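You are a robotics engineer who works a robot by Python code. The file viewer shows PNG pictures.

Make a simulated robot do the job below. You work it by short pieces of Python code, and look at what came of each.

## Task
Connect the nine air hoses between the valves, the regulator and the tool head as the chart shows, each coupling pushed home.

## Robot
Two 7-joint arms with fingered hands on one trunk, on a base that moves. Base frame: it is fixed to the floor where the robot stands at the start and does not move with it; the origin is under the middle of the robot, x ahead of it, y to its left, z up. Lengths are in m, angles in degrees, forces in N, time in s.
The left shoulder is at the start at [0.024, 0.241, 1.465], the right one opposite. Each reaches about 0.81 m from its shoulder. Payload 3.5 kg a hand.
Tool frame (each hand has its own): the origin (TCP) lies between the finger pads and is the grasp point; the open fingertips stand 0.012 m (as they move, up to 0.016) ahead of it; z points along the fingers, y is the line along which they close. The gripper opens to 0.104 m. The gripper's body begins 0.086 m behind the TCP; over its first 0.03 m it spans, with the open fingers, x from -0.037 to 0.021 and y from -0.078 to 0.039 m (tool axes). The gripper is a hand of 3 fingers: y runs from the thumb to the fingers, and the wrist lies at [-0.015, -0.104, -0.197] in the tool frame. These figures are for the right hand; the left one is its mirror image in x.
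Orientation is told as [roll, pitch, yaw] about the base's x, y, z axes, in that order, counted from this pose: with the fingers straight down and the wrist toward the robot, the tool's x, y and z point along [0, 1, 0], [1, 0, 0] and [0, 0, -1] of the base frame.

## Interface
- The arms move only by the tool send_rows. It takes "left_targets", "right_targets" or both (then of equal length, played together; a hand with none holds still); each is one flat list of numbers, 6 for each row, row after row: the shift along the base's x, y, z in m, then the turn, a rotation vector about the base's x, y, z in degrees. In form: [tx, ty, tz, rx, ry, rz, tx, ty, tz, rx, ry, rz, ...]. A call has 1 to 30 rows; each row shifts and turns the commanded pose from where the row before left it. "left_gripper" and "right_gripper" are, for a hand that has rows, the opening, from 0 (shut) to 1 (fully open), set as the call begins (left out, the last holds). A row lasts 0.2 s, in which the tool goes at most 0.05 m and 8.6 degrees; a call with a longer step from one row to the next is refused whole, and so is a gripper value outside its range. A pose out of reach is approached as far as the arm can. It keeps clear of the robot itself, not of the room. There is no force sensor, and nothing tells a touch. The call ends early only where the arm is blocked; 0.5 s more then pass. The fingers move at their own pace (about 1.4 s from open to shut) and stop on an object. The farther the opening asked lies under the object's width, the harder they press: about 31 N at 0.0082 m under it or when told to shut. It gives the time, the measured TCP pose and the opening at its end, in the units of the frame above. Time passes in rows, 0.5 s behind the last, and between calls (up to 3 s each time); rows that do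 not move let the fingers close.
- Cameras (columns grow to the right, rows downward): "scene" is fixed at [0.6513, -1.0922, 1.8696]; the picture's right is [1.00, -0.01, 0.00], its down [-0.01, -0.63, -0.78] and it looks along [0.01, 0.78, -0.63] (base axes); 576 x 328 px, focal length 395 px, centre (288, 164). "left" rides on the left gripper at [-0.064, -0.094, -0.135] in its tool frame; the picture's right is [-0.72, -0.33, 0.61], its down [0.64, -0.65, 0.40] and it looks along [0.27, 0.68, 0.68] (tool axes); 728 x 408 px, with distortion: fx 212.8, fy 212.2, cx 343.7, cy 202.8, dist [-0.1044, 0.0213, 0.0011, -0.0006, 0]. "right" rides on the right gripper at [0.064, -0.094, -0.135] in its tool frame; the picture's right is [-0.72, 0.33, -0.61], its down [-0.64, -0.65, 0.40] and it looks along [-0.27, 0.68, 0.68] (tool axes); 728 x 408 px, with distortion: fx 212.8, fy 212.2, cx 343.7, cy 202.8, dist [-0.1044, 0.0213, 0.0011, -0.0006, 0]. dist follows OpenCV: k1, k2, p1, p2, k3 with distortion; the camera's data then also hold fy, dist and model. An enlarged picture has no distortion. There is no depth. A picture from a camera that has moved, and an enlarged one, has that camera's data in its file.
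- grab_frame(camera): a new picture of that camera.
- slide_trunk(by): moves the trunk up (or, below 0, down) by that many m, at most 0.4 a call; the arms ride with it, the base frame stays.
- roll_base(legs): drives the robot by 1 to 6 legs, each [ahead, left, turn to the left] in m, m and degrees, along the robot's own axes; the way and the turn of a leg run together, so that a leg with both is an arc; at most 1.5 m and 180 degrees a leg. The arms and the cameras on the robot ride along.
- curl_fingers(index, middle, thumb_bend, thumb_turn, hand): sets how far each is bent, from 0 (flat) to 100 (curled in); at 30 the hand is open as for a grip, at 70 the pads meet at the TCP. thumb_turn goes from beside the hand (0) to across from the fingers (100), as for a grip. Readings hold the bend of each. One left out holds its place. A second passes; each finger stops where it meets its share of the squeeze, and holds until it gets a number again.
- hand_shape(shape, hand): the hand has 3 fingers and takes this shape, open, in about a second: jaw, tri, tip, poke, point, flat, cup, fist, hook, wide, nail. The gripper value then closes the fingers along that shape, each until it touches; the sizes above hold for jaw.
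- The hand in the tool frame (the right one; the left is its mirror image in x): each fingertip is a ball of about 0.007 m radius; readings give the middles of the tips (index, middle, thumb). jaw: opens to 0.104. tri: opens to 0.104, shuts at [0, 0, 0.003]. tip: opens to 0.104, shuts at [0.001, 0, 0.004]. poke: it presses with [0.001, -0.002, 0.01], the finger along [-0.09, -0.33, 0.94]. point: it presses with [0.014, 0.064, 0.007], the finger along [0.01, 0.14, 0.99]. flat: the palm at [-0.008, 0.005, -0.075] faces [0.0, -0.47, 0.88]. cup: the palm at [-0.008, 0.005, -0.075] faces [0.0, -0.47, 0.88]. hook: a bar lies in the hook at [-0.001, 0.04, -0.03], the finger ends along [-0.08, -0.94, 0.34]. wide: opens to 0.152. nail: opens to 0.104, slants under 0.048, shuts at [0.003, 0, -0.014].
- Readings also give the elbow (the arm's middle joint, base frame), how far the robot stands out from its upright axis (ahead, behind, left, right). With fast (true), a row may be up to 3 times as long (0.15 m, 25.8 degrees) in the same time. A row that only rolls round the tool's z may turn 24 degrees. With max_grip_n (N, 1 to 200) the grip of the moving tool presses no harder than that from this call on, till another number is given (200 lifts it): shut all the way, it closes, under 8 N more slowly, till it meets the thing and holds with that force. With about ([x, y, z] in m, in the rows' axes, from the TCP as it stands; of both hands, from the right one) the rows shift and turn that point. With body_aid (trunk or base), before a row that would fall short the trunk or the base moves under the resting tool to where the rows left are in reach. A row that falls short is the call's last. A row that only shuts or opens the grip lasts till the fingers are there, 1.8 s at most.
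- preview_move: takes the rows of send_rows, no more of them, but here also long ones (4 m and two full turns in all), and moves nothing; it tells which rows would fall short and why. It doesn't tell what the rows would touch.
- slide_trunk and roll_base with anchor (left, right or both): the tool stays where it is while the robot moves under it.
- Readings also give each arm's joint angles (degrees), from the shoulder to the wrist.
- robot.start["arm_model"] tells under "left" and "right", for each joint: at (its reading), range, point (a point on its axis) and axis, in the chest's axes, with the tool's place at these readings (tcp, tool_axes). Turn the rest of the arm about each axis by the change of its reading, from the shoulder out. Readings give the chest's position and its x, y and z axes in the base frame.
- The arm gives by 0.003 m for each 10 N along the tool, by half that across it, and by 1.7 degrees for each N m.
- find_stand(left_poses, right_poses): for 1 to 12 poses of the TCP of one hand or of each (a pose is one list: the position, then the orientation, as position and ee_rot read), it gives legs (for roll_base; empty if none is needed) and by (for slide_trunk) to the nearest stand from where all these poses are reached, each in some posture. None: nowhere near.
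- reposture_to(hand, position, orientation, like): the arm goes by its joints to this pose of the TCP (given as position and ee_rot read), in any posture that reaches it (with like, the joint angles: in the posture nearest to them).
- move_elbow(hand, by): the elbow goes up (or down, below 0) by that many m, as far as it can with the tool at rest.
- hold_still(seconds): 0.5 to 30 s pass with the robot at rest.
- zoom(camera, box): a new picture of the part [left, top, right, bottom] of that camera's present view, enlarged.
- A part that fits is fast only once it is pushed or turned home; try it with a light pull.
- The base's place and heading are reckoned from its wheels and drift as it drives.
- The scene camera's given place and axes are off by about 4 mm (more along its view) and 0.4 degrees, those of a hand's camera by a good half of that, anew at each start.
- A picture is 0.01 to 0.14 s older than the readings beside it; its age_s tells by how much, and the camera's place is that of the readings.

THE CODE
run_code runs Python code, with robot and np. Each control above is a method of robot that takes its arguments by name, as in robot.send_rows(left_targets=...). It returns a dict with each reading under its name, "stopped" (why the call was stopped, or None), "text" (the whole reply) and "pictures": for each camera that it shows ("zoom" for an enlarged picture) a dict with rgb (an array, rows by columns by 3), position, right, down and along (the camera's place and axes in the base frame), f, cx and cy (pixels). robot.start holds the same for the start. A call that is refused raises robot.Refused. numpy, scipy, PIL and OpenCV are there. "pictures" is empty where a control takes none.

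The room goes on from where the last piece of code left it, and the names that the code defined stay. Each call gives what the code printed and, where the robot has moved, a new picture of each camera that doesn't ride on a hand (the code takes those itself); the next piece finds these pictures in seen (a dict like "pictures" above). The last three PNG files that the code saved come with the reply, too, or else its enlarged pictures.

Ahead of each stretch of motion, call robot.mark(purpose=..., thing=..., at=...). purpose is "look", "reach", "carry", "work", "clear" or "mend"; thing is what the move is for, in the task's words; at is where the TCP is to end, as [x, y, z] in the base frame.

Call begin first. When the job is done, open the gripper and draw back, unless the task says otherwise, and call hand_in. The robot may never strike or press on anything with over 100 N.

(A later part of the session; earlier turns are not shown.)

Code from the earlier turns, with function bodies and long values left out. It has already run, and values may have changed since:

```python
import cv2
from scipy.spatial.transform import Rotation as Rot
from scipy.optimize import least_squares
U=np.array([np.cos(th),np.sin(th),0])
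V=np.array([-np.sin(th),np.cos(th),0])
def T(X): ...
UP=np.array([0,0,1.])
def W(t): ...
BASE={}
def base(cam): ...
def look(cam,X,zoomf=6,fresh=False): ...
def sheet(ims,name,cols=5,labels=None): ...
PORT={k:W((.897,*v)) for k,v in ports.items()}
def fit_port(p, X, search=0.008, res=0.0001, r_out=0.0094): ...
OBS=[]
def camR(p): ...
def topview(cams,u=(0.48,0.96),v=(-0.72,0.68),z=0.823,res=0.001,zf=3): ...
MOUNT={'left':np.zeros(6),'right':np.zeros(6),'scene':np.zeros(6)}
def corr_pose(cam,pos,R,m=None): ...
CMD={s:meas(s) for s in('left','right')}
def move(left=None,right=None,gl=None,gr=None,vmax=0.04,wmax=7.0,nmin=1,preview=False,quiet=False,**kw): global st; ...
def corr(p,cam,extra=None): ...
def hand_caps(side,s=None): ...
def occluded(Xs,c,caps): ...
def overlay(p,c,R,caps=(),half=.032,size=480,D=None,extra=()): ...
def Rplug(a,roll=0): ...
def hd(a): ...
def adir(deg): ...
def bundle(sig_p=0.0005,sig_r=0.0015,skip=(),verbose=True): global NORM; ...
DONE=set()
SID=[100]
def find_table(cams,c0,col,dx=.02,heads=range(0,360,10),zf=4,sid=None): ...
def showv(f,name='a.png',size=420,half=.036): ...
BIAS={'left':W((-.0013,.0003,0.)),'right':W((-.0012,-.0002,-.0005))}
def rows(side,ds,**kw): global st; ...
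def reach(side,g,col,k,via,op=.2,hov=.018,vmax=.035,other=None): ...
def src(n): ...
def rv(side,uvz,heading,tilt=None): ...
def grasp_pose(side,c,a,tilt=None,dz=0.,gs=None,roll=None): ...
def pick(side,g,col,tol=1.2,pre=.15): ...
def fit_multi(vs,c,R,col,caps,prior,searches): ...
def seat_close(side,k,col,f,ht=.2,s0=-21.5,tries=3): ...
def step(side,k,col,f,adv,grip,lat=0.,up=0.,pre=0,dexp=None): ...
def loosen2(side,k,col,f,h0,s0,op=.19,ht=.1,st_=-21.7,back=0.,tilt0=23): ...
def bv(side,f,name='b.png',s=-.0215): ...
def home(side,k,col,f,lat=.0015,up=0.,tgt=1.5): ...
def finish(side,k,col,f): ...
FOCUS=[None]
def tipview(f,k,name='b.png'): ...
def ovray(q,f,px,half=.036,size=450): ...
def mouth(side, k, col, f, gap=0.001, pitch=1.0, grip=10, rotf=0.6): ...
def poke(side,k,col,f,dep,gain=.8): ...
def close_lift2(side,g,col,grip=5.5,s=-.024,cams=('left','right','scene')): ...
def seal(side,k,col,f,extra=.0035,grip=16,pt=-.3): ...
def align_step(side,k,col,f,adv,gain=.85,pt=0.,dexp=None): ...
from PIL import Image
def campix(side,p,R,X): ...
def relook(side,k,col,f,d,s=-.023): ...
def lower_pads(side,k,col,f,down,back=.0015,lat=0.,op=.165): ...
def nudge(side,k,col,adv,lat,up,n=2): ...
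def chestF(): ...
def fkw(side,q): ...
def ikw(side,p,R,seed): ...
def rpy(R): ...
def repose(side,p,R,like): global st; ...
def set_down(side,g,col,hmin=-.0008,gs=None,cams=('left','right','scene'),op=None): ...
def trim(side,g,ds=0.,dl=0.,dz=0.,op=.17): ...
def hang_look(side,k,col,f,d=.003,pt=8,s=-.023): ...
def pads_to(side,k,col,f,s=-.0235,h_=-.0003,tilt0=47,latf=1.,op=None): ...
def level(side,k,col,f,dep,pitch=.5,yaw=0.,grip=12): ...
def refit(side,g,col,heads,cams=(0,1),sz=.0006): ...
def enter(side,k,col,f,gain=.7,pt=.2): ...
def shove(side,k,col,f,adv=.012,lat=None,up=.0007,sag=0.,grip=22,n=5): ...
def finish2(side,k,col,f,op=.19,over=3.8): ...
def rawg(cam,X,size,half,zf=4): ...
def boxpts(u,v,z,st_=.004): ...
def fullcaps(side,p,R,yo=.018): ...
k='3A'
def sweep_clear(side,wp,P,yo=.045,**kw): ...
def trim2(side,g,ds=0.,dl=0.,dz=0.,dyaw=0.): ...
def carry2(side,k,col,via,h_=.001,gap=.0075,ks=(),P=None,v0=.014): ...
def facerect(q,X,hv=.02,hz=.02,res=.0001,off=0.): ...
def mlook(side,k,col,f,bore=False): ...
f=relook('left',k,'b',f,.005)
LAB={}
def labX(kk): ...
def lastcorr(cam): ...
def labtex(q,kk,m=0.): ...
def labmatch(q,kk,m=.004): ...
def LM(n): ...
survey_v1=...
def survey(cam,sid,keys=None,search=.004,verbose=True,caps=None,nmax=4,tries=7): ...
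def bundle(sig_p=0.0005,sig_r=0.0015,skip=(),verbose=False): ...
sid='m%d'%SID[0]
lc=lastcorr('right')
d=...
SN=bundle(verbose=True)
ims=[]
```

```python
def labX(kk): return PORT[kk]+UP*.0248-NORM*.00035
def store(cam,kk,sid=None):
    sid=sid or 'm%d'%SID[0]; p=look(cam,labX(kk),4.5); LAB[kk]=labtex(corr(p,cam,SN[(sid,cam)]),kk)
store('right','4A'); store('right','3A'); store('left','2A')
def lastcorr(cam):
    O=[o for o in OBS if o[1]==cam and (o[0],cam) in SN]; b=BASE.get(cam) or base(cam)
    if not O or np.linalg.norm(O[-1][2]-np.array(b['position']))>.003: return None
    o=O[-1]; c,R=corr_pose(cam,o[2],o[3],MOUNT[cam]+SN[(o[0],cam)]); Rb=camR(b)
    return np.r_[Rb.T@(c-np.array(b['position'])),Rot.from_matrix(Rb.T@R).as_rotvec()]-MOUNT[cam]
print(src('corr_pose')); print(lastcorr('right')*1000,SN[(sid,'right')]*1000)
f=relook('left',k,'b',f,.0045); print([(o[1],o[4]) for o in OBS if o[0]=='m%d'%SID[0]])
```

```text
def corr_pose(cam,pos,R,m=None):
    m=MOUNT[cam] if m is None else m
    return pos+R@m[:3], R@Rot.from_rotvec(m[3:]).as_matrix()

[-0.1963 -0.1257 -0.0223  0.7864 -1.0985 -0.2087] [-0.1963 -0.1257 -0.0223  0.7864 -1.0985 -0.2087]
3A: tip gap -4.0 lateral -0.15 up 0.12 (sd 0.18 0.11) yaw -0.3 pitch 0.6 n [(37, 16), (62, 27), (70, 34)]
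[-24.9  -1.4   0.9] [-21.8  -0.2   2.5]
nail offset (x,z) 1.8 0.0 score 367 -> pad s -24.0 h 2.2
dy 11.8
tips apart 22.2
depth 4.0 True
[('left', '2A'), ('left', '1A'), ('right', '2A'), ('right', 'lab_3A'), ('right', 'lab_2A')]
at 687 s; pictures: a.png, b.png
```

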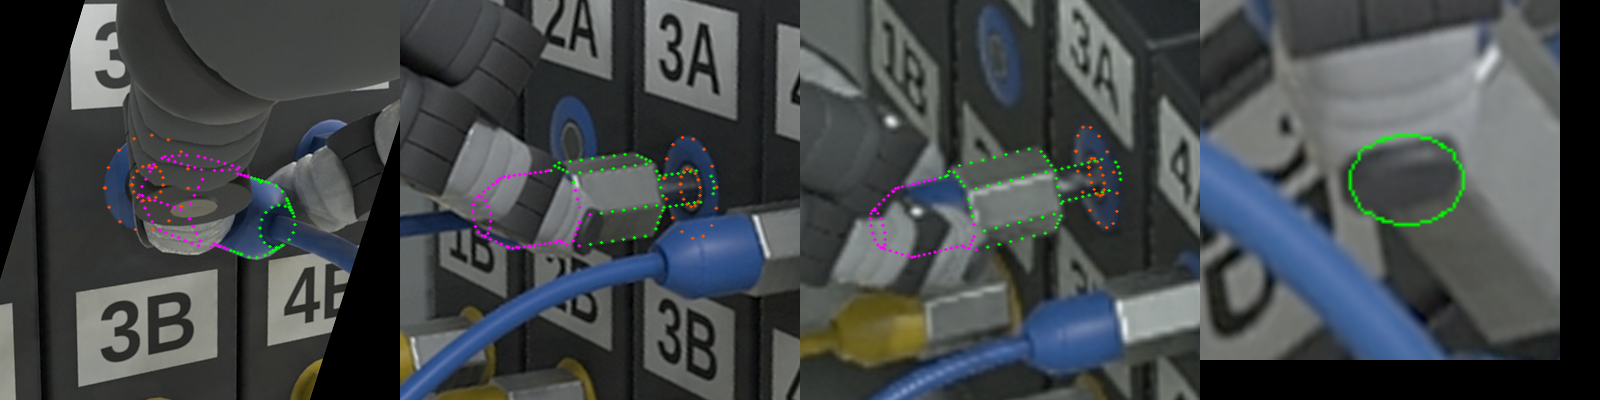

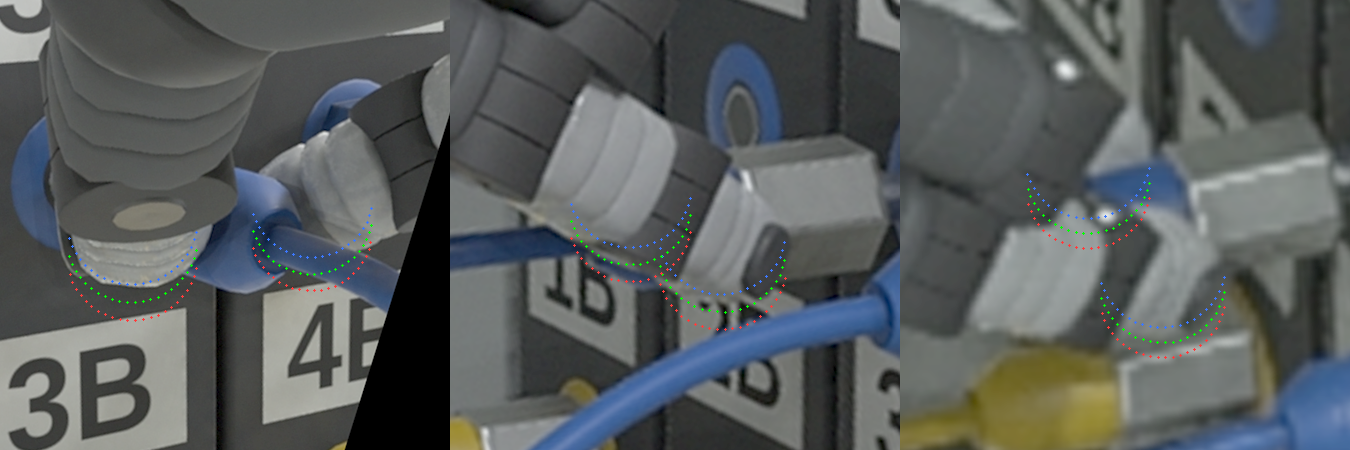

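```python
rows('left',[NORM*.0015+V*.0001+UP*.0001]*2)
f=relook('left',k,'b',f,.0065)
```

```text
l T [0.864  0.1155 0.9182] err mm [-2.9  0.5 -0.9] deg [-0.    0.32  0.2 ] gap 0.0071 idx [-1.3 10.4  3.7] thb [  0.3 -11.7   3.1] elb [0.54 0.38 1.2 ] q [ 61  40 -96  81  22  -2 -18]
3A: tip gap -6.9 lateral 0.06 up 0.22 (sd 0.20 0.12) yaw 0.2 pitch 0.6 n [(45, 19), (59, 29), (62, 26)]
[-22.4   0.4   1.6] [-21.7   0.1   2.6]
nail offset (x,z) 0.0 -1.2 score 351 -> pad s -24.3 h 2.4
dy 11.8
tips apart 22.2
depth 6.9 True
at 688 s; pictures: scene, a.png, b.png
```

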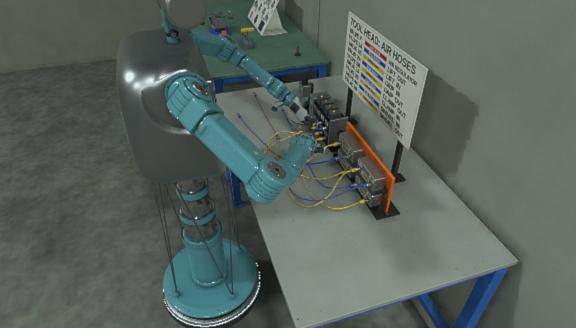

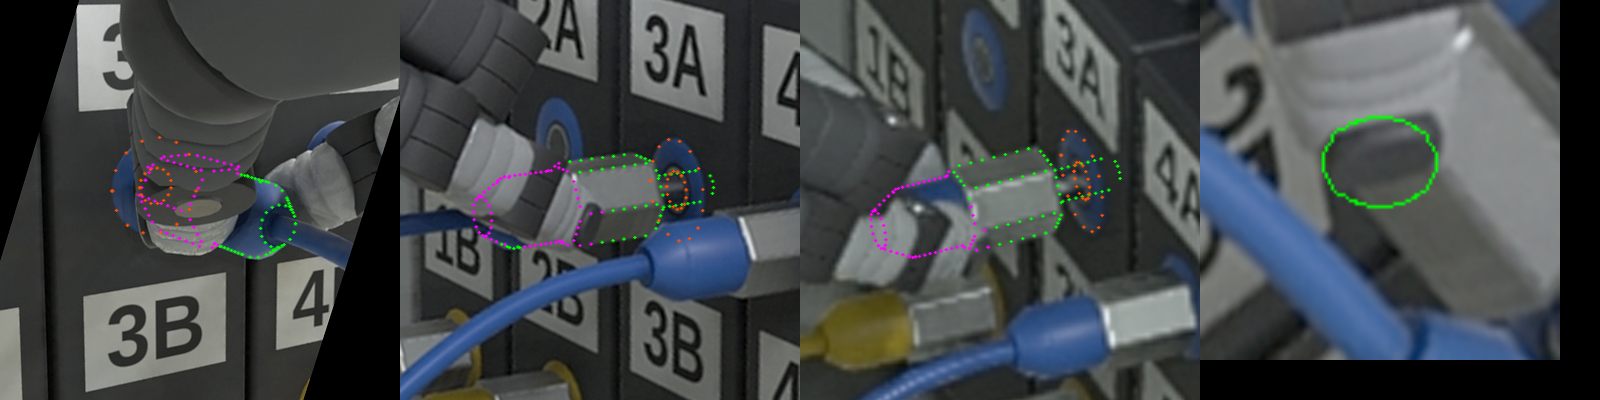

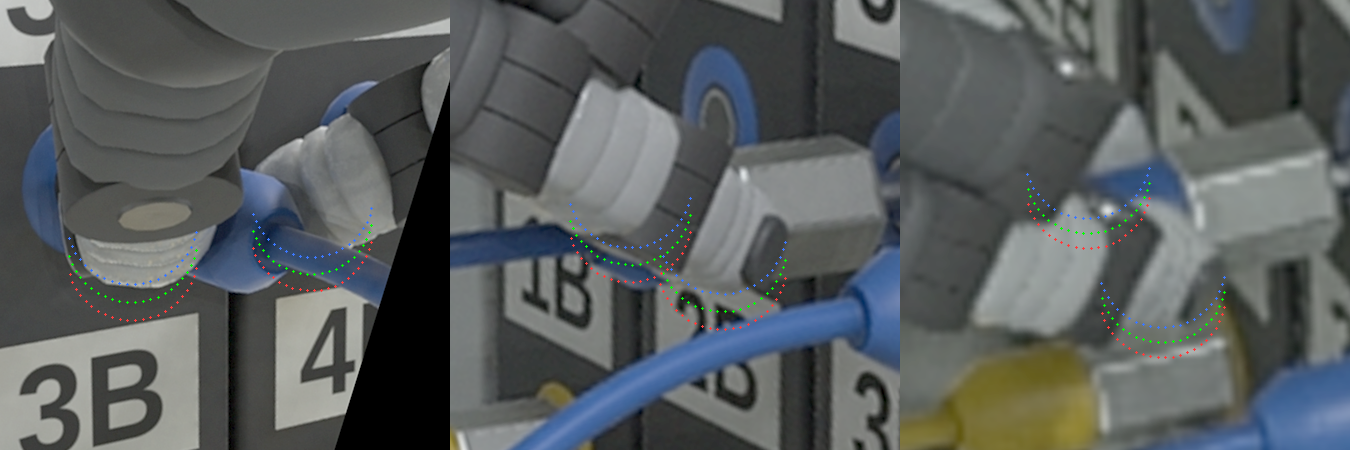

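```python
f=lower_pads('left',k,'b',f,.0034,back=.001,op=.17)
```

```text
l T [0.864  0.1155 0.9184] err mm [-1.9  0.5 -0.7] deg [0.09 0.11 0.2 ] gap 0.0071 idx [-1.3 10.4  3.7] thb [  0.3 -11.7   3.1] elb [0.54 0.38 1.2 ] q [ 61  40 -96  81  22  -2 -18]
l T [0.8631 0.1161 0.9148] err mm [-2.8  1.1 -0.9] deg [0.09 0.01 0.2 ] gap 0.0177 idx [ 0.6 15.7  3.9] thb [  0.6 -16.1   3.1] elb [0.54 0.38 1.19] q [ 60  40 -95  80  22  -1 -18]
3A: tip gap -6.9 lateral -0.07 up 0.33 (sd 0.19 0.11) yaw -0.5 pitch 1.5 n [(54, 31), (50, 27), (66, 29)]
[-23.    1.3  -0.4] [-22.7  -0.3  -0.3]
nail offset (x,z) 2.4 0.4 score 310 -> pad s -22.3 h 0.4
dy 16.2
tips apart 31.8
depth 6.9 False
at 690 s; pictures: scene, a.png, b.png
```

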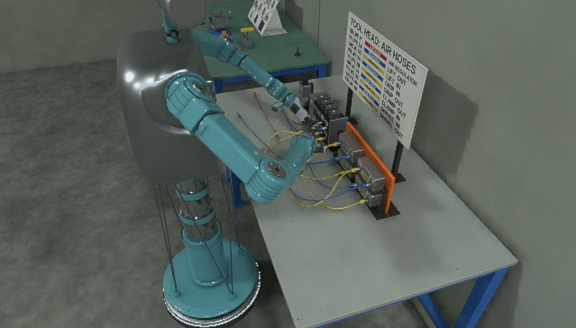

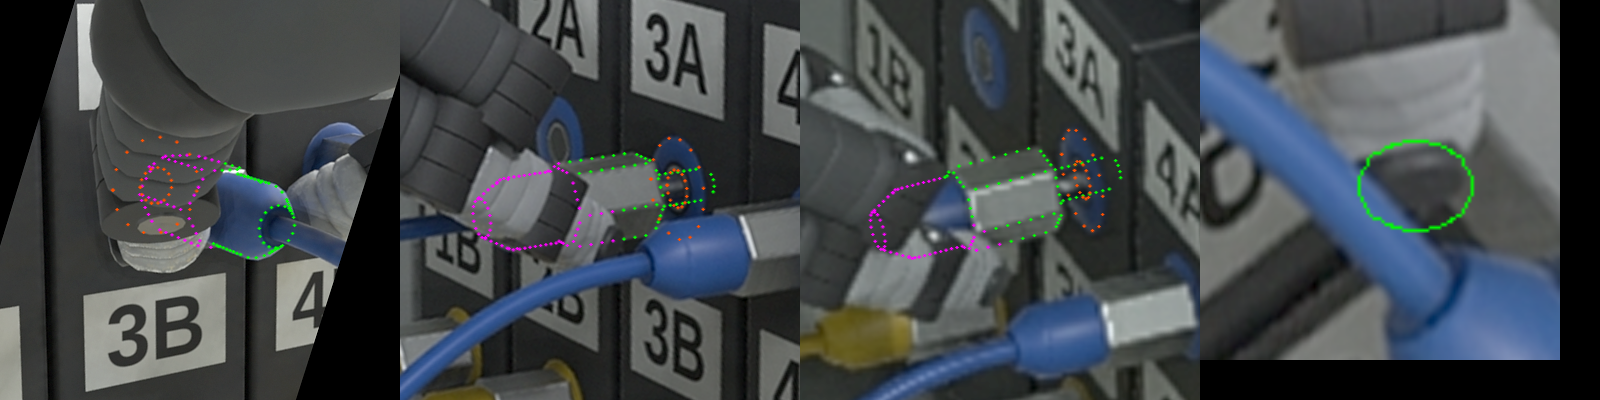

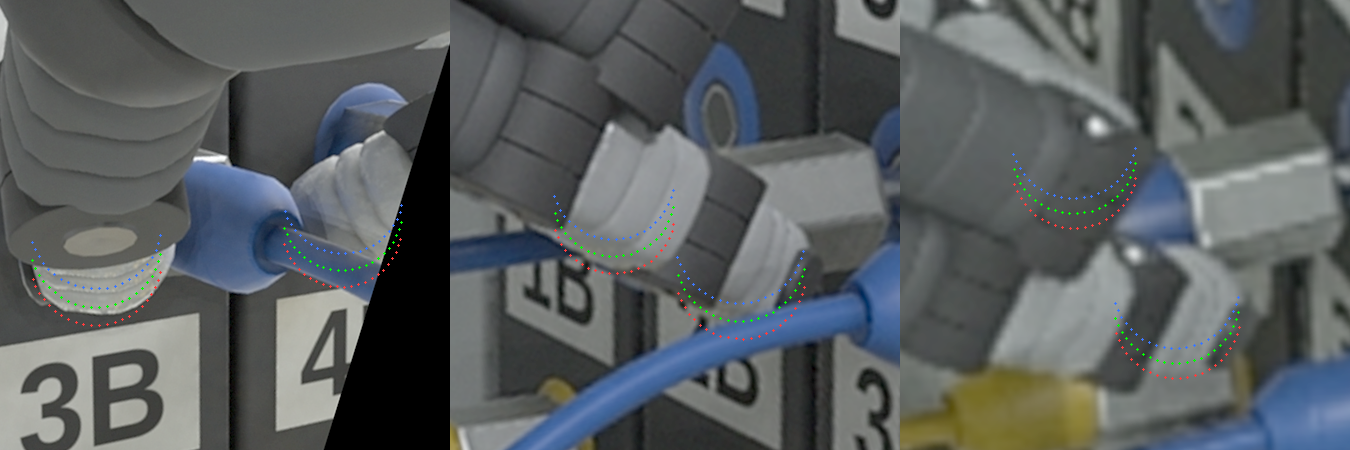

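```python
rows('left',[UP*.001])
f=shove('left',k,'b',f,adv=.0135,lat=.0017,up=.0007,sag=.0015)
```

```text
l T [0.8642 0.1153 0.9155] err mm [-1.7  0.4 -1.2] deg [0.09 0.01 0.2 ] gap 0.0177 idx [ 0.6 15.7  3.9] thb [  0.6 -16.1   3.1] elb [0.54 0.38 1.19] q [ 61  40 -95  80  22  -1 -18]
l T [0.8712 0.1146 0.9177] err mm [-8.1 -2.  -1.2] deg [-0.09  0.52 -0.2 ] gap 0.0078 idx [-2.4  8.8  4.3] thb [ -2.3 -12.1   2.2] elb [0.55 0.38 1.2 ] q [ 63  39 -99  78  23   1 -17]
3A: tip gap -10.0 lateral -0.02 up 0.35 (sd 0.28 0.14) yaw -0.8 pitch 2.1 n [(41, 23), (62, 32), (52, 20)]
[-18.9  -1.5   1.1] [-12.3   1.3   2.9]
nail offset (x,z) 0.0 -1.2 score 312 -> pad s -19.9 h 2.7
dy 11.8
tips apart 21.0
depth 10.0 True cmd+depth -2.3
at 693 s; pictures: scene, a.png, b.png
```

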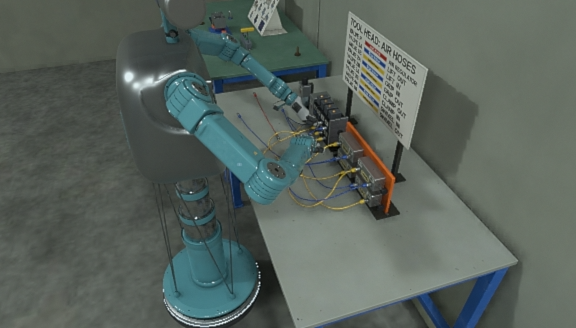

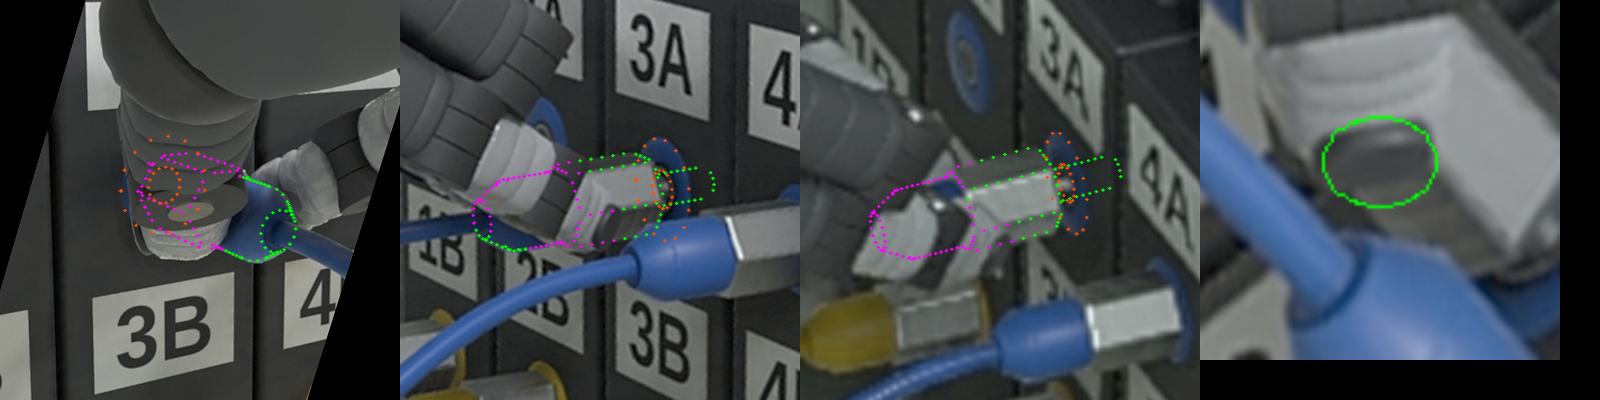

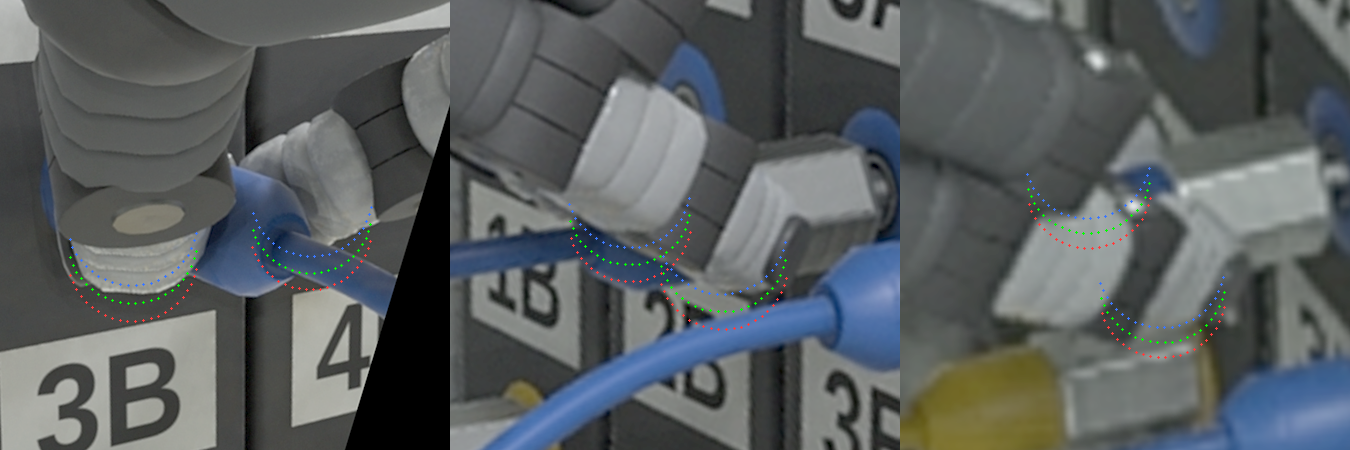

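```python
f=nudge('left',k,'b',.003,-.0003,.0006)
```

```text
l T [0.8739 0.1144 0.9183] err mm [-8.5 -1.9 -1.2] deg [-0.09  0.52 -0.1 ] gap 0.0078 idx [-2.4  8.8  4.3] thb [ -2.3 -12.1   2.2] elb [0.55 0.38 1.2 ] q [ 64  38 -99  77  23   1 -16]
3A: tip gap -13.7 lateral 0.27 up 0.34 (sd 0.30 0.15) yaw 0.4 pitch 0.8 n [(41, 17), (62, 32), (55, 24)]
[-18.7  -0.8   1.5] [-13.    1.3   2.9]
nail offset (x,z) 0.6 -0.2 score 331 -> pad s -20.1 h 2.4
dy 11.8
tips apart 21.0
depth 13.7 True cmd+depth 0.7
at 694 s; pictures: scene, a.png, b.png
```

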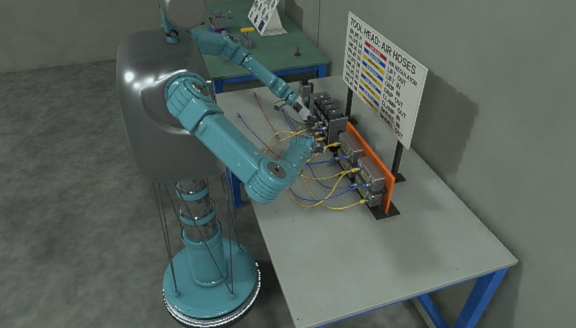

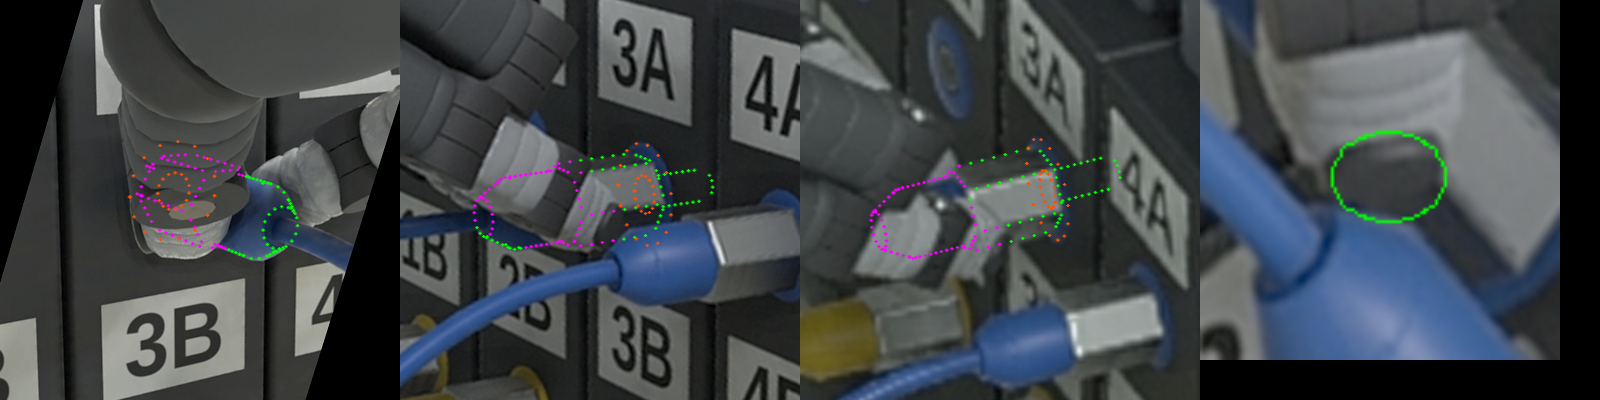

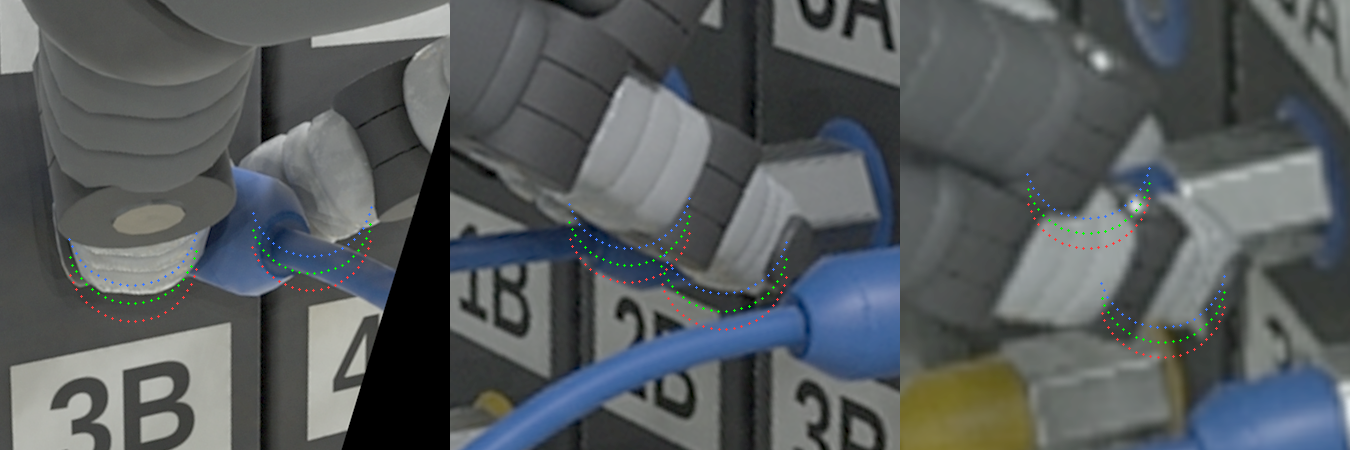

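```python
f,w=finish2('left',k,'b',f,over=4.5); print(DONE,w is not None)
tv=topview(['scene'],u=(0.48,0.98),v=(-0.1,0.68),res=.0006,zf=3)
Image.fromarray(tv[0]).save('c.png')
```

```text
back 10.2 dz -0.7
l T [0.8717 0.1164 0.9181] err mm [-0.5  1.2 -0.7] deg [0.09 0.21 0.3 ] gap 0.0073 idx [-0.6  9.4  3.5] thb [  2.2 -11.4   1.1] elb [0.55 0.38 1.2 ] q [ 62  39 -97  79  22   0 -17]
3A: tip gap -13.8 lateral -0.09 up 0.24 (sd 0.27 0.15) yaw -2.2 pitch -0.4 n [(52, 21), (63, 29), (59, 23)]
[-22.   -1.8   0.8] [-23.3  -1.    1.7]
nail offset (x,z) 1.2 -0.2 score 318 -> pad s -21.2 h 2.0
after pull 13.8
dy 11.8
{'CLAMP_IN', 'CLAMP_OUT', '3B', '4B', 'LIFT_OUT', 'GRIP_OUT', '1B', 'LIFT_IN', '3A', 'SWIVEL_IN', 'GRIP_IN', '2B', 'SWIVEL_OUT', '4A'} True
at 696 s; pictures: scene, a.png, b.png, c.png
```

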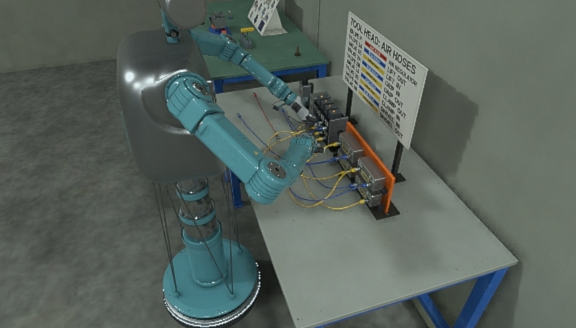

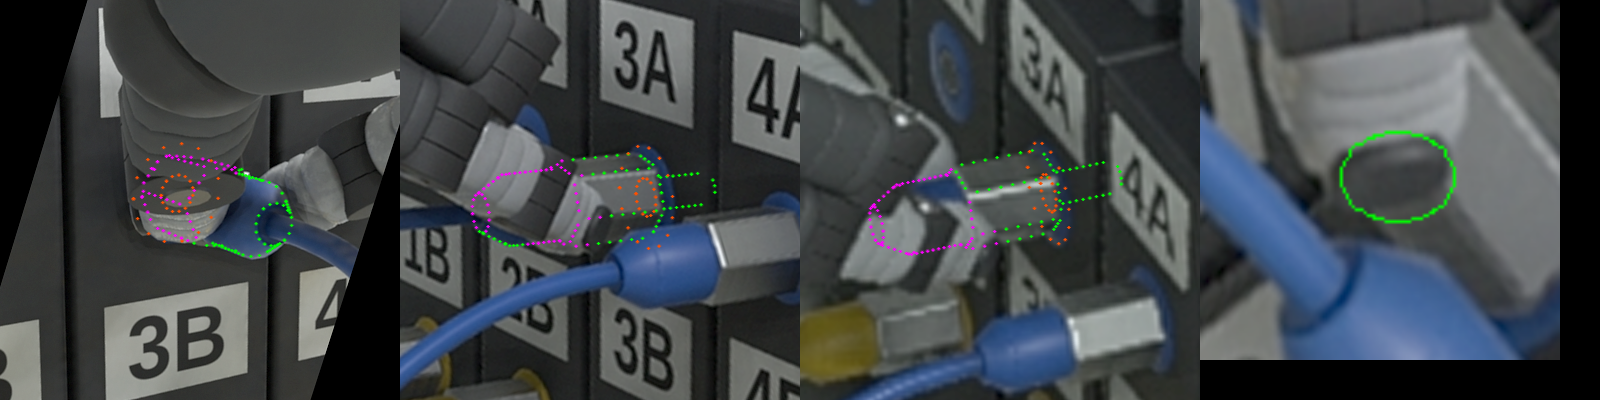

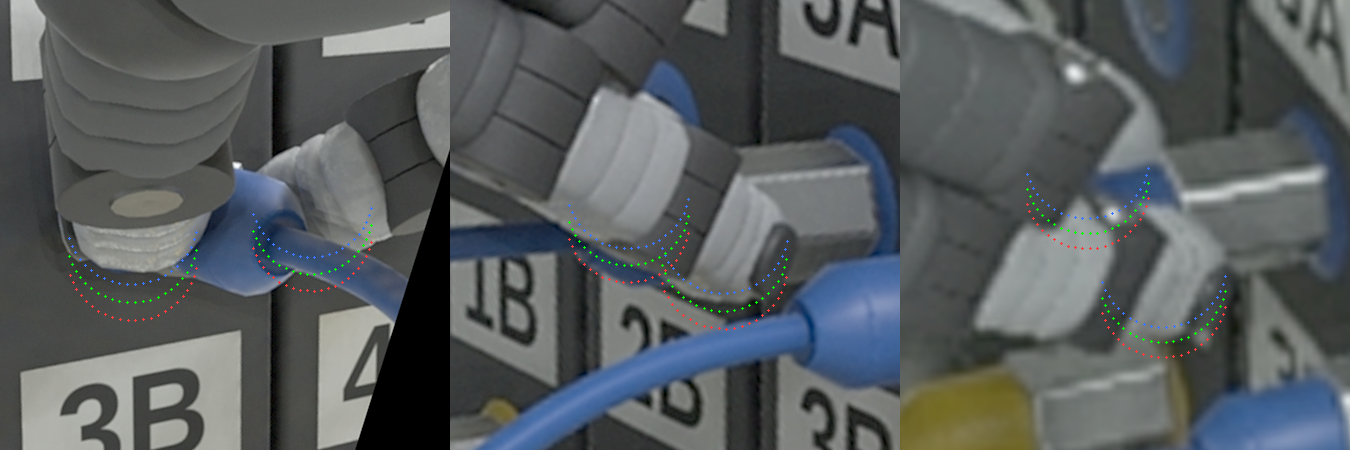

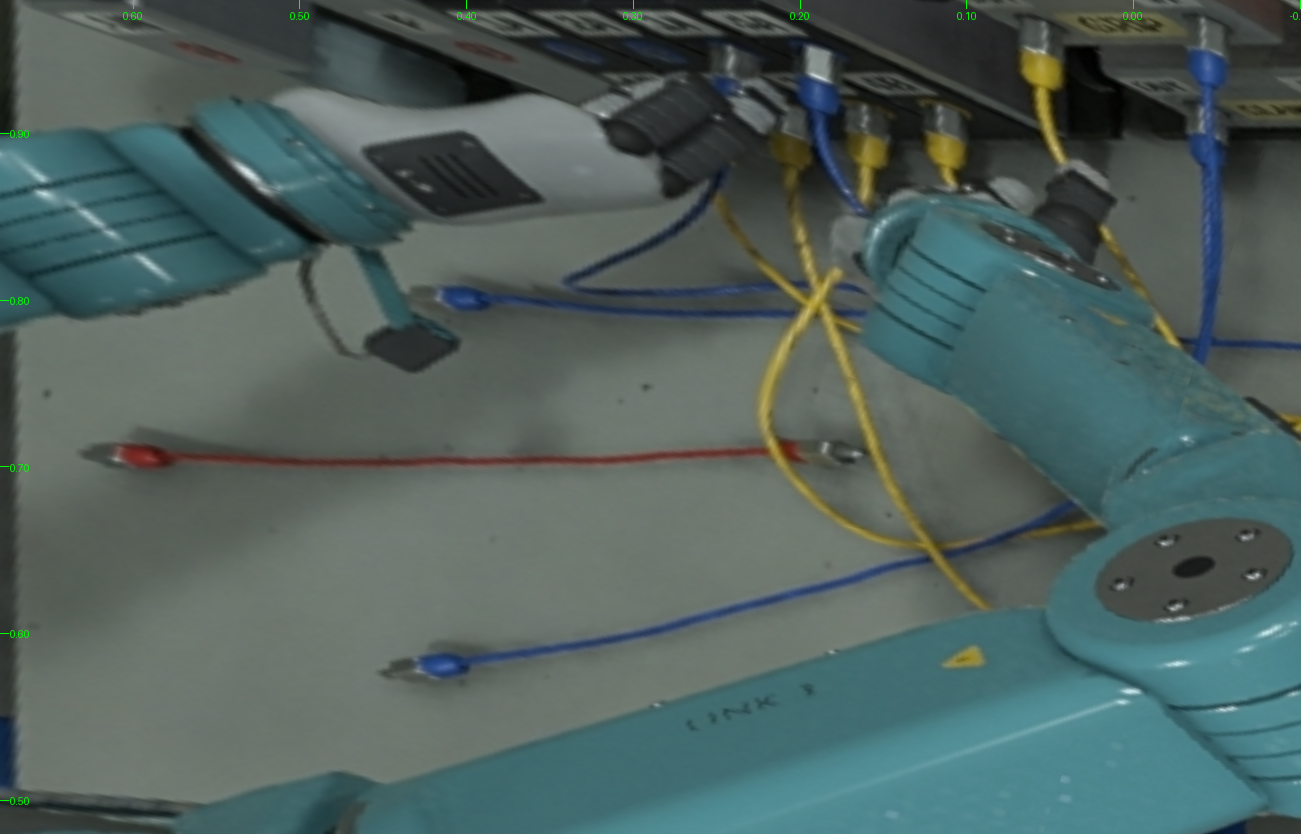

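```python
XR=W((.71,.20,.835))
sheet([rawg(c_,XR,530,.07,z_) for c_,z_ in(('scene',6),('right',5),('left',2.2))],'a.png',3)
XR=W((.79,.32,.86))
sheet([rawg(c_,XR,780,.14,z_) for c_,z_ in(('scene',4),('right',3))],'b.png',2)
```

```text
at 696 s; pictures: a.png, b.png
```

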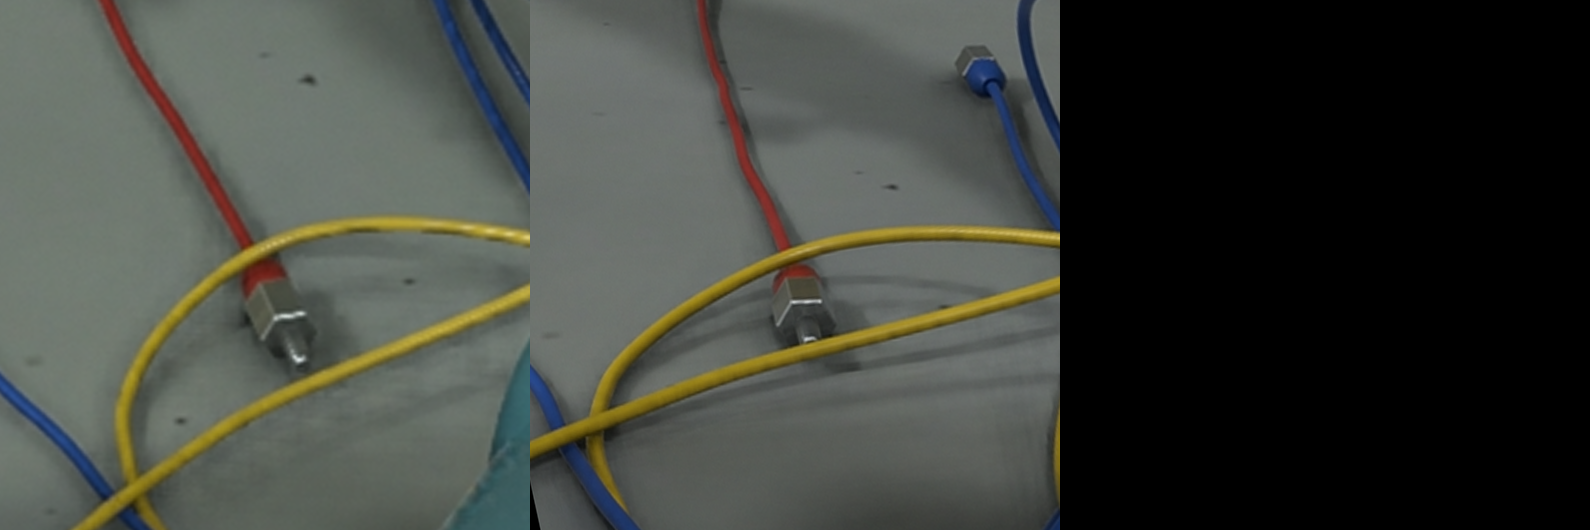

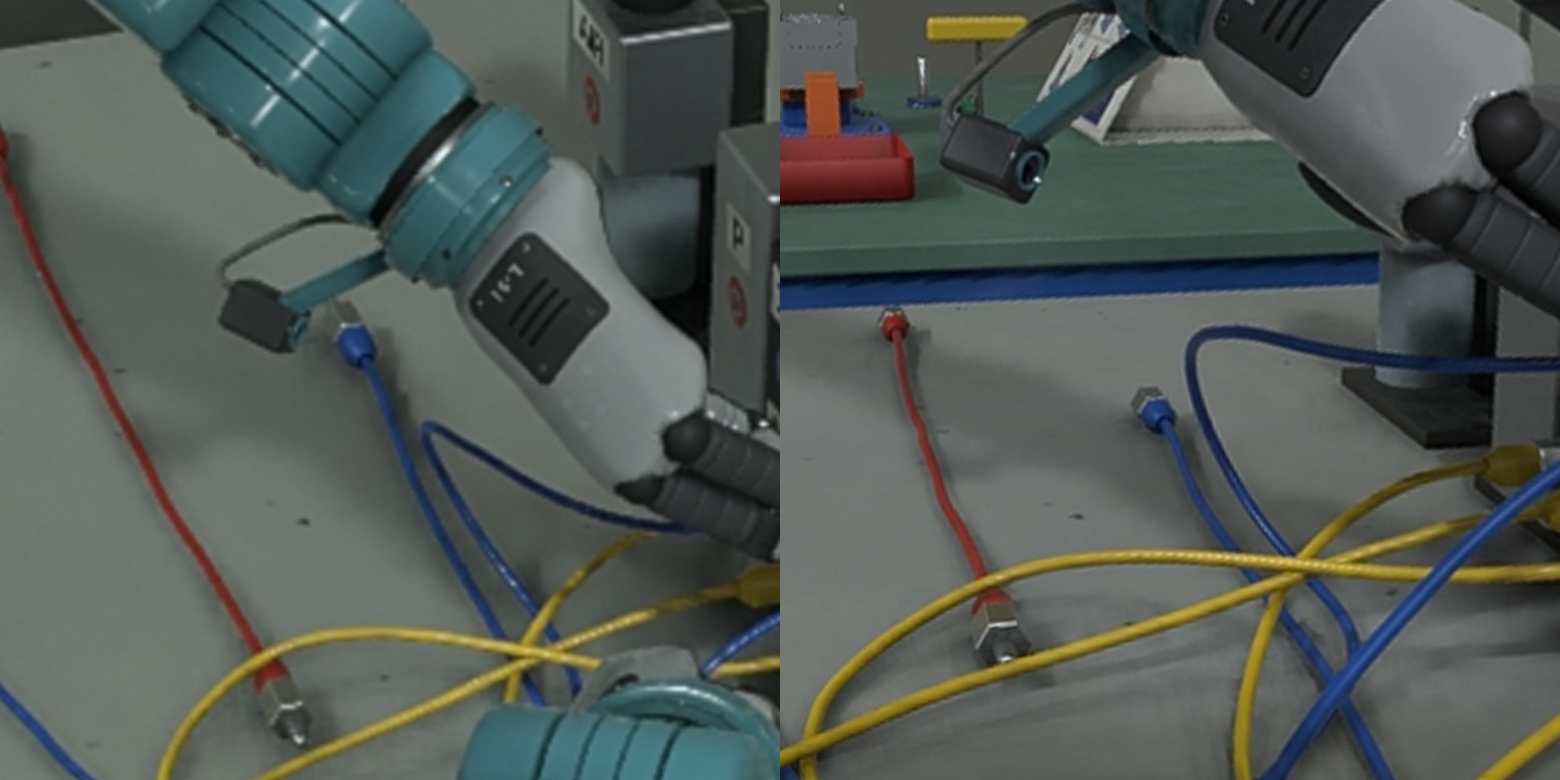

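```python
k='2A'; FOCUS[0]=k; TILT=53; YAWOFF=0
g=find_table(['scene','right'],W((.581,.415,.8265)),'b',dx=.02,heads=range(70,120,10),zf=6)
pc,Rc=CMD['left']
via=[(pc+UP*.02-NORM*.012+V*.002,Rc),rv('left',(.815,.14,.975),4,53),rv('left',(.72,.29,.975),36,53),rv('left',(.61,.395,.91),86,53)]
pg,Rg=grasp_pose('left',g['c'],g['R'][:,0]); pg=pg-BIAS['left']
r=move(left=via+[(pg+UP*.036,Rg),(pg+UP*.022,Rg)],vmax=.03,preview=True)
if 'fall short' not in r['text']:
    g0=g; g=reach('left',g0,'b',k,via,op=.19,hov=.022,vmax=.03)
    hs=refit('left',g,'b',(hd(g['R'][:,0])-4,hd(g['R'][:,0])))
    sheet([overlay(q,x['c'],x['R'],x['caps'],size=400,half=.03) for x in hs[:2] for q in x['vs']],'b.png',4)
```

```text
coarse 21.3 c [0.5793 0.4394 0.8265] head 101.6 pitch -1.1 roll -1.8 n [(121, 44), (100, 47)] sd [0.17 0.34 0.18]
19 rows; every row is in reach
left fingertips at the last pose, as now bent (base frame): [[0.451, 0.58, 0.851], [0.449, 0.535, 0.891], [0.42, 0.562, 0.851]]
l T [0.5851 0.4147 0.8546] err mm [-2.3  2.1  0.9] deg [ 0.14  0.33 -0.02] gap 0.0206 idx [ 0.1 17.3  3.3] thb [  0.  -18.4   1.9] elb [0.33 0.42 1.11] q [ -2  48 -46 107 -30 -92  51]
left unregistered
c [0.5796 0.4426 0.8251] head 101.6 pitch 1.0 roll 1.0 n [(103, 34), (97, 39), (73, 22)] sd [0.1  0.16 0.11] [array([-25.2, -17.1,  28.2]), array([-26.4,  18.6,  28.6])]
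[-26.5   1.   26.4] [-25.1   1.   27.2]
97.55975842891395 c [0.5798 0.4412 0.8253] head 101.9 pitch 1.8 roll 0.9 n [(103, 47), (98, 32)] sd [0.12 0.14 0.11] [-23.4   1.   27.4]
101.55975842891395 c [0.5801 0.4409 0.8252] head 100.9 pitch 1.4 roll 0.5 n [(104, 57), (97, 31)] sd [0.13 0.14 0.1 ] [-23.2   0.8  27.3]
at 701 s; pictures: scene, a.png, b.png
```

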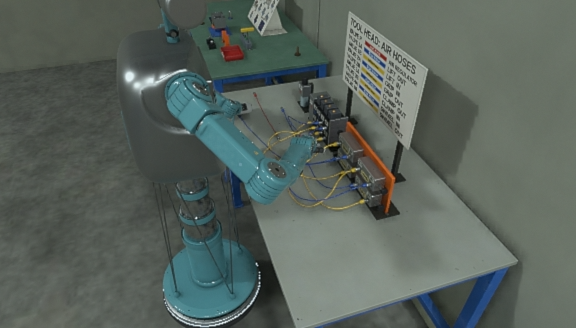

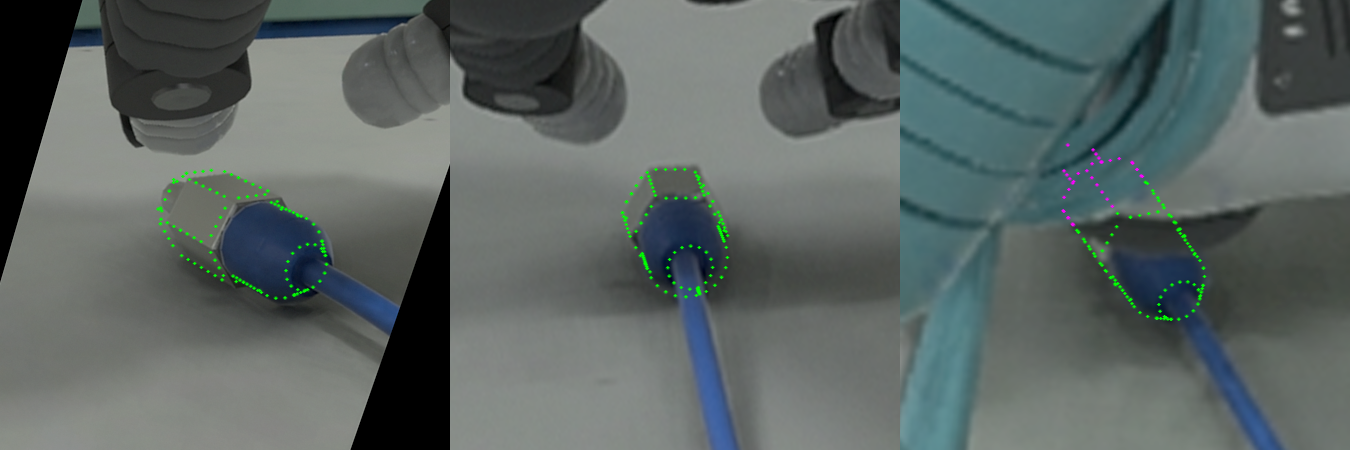

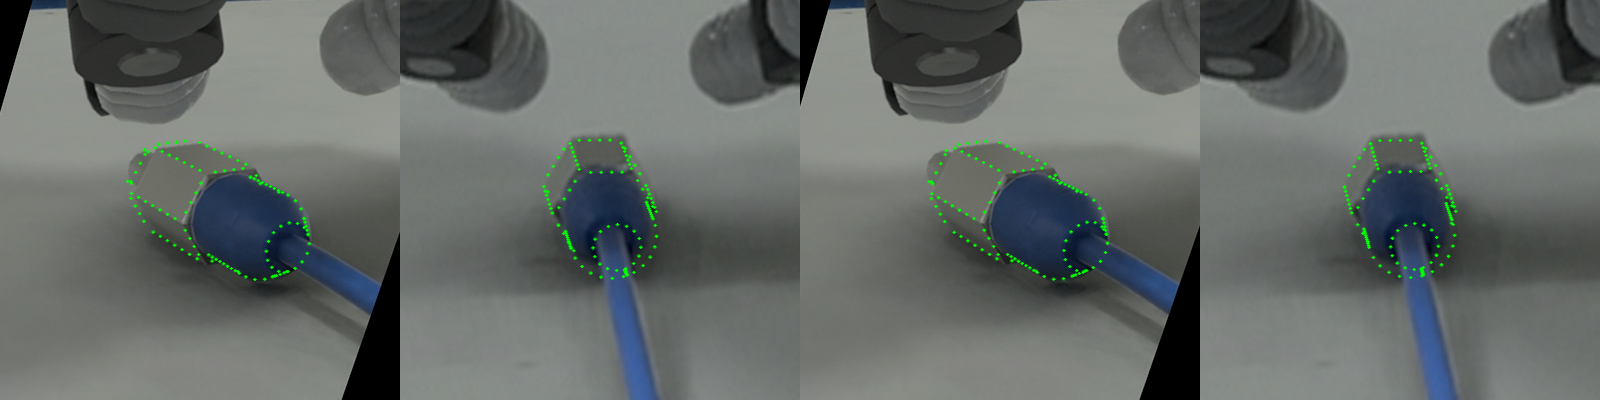

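```python
g0=hs[1]; g0['c'][2]=.8262; g0['R']=Rplug(adir(101))
g=set_down('left',g0,'b',hmin=-.0002,cams=('left','right'))
showv(g,'a.png',size=450); bv('left',g,s=-.024)
```

```text
shift [  0.9   0.1 -25.9]
l T [0.5866 0.4143 0.8302] err mm [-1.6  1.6  2.4] deg [ 0.28  0.15 -0.2 ] gap 0.0202 idx [-0.2 16.9  3.8] thb [  1.6 -17.8   2.6] elb [0.33 0.41 1.1 ] q [ -2  45 -48 101 -32 -88  53]
left unregistered
c [0.5796 0.4382 0.8265] head 100.0 pitch -0.5 roll 1.6 n [(62, 39), (87, 44)] sd [0.1  0.13 0.13] [array([-21.7, -19.7,   1.4]), array([-22.1,  15.1,   3. ])]
open [-22.8  -1.4  -1.6] [-22.1  -2.    0.8]
dy 17.5
at 702 s; pictures: scene, a.png, b.png
```

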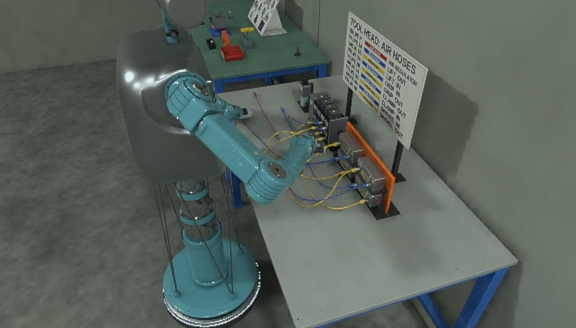

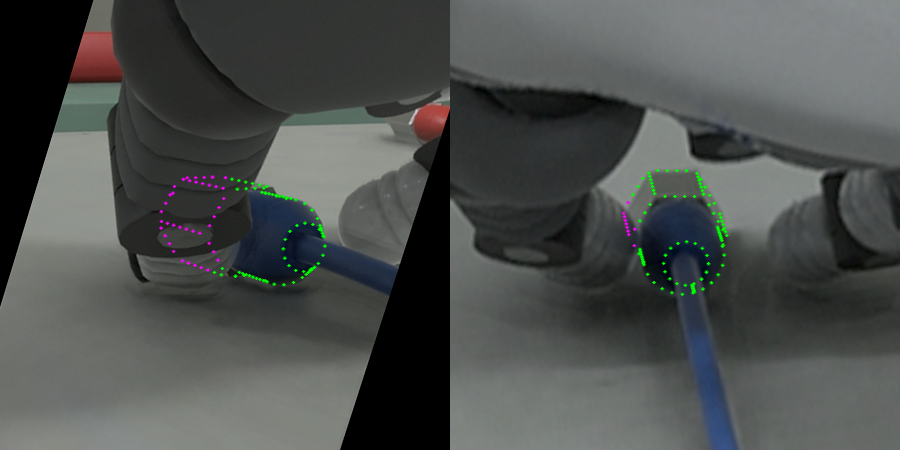

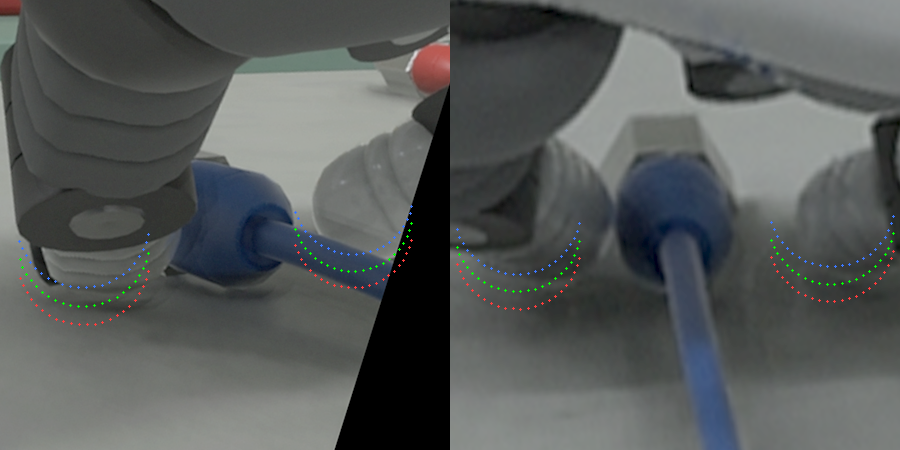

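```python
trim2('left',g,ds=-.0012,dl=.002,dz=.0007)
h=close_lift2('left',g,'b',cams=('left','right'))
```

```text
l T [0.5862 0.4128 0.8302] err mm [-0.3  1.7  1.7] deg [ 0.28  0.15 -0.2 ] gap 0.0198 idx [-0.2 16.9  3.8] thb [  1.6 -16.9   3.2] elb [0.33 0.41 1.1 ] q [ -2  45 -48 101 -32 -89  53]
l T [0.5864 0.4127 0.8306] err mm [-0.1  1.5  2.1] deg [ 0.41 -0.02 -0.09] gap 0.0056 idx [-1.4 10.8  5. ] thb [ -1.1 -13.4   2.1] elb [0.33 0.41 1.1 ] q [ -2  45 -48 101 -32 -89  53]
l T [0.5849 0.4121 0.8416] err mm [-1.6  0.9 -0.9] deg [0.16 0.23 0.  ] gap 0.0047 idx [-0.6  9.4  4.4] thb [ -0.6 -14.    4.1] elb [0.33 0.42 1.11] q [ -2  47 -48 105 -30 -91  53]
left unregistered
c [0.5784 0.438  0.8372] head 102.7 pitch -0.7 roll 3.4 n [(48, 23), (57, 22)] sd [0.14 0.18 0.19] [array([-23.8, -10.1,   1.1]), array([-23.4,  13.2,   1. ])]
tips apart 23.4
c [0.5785 0.4381 0.8372] head 102.6 pitch -0.8 roll 7.0 n [(49, 27), (52, 22)] sd [0.13 0.18 0.19] [-24.1   0.6   2.3] [-24.1   0.1   1.4] True
dy 11.8
at 705 s; pictures: scene, a.png, b.png
```

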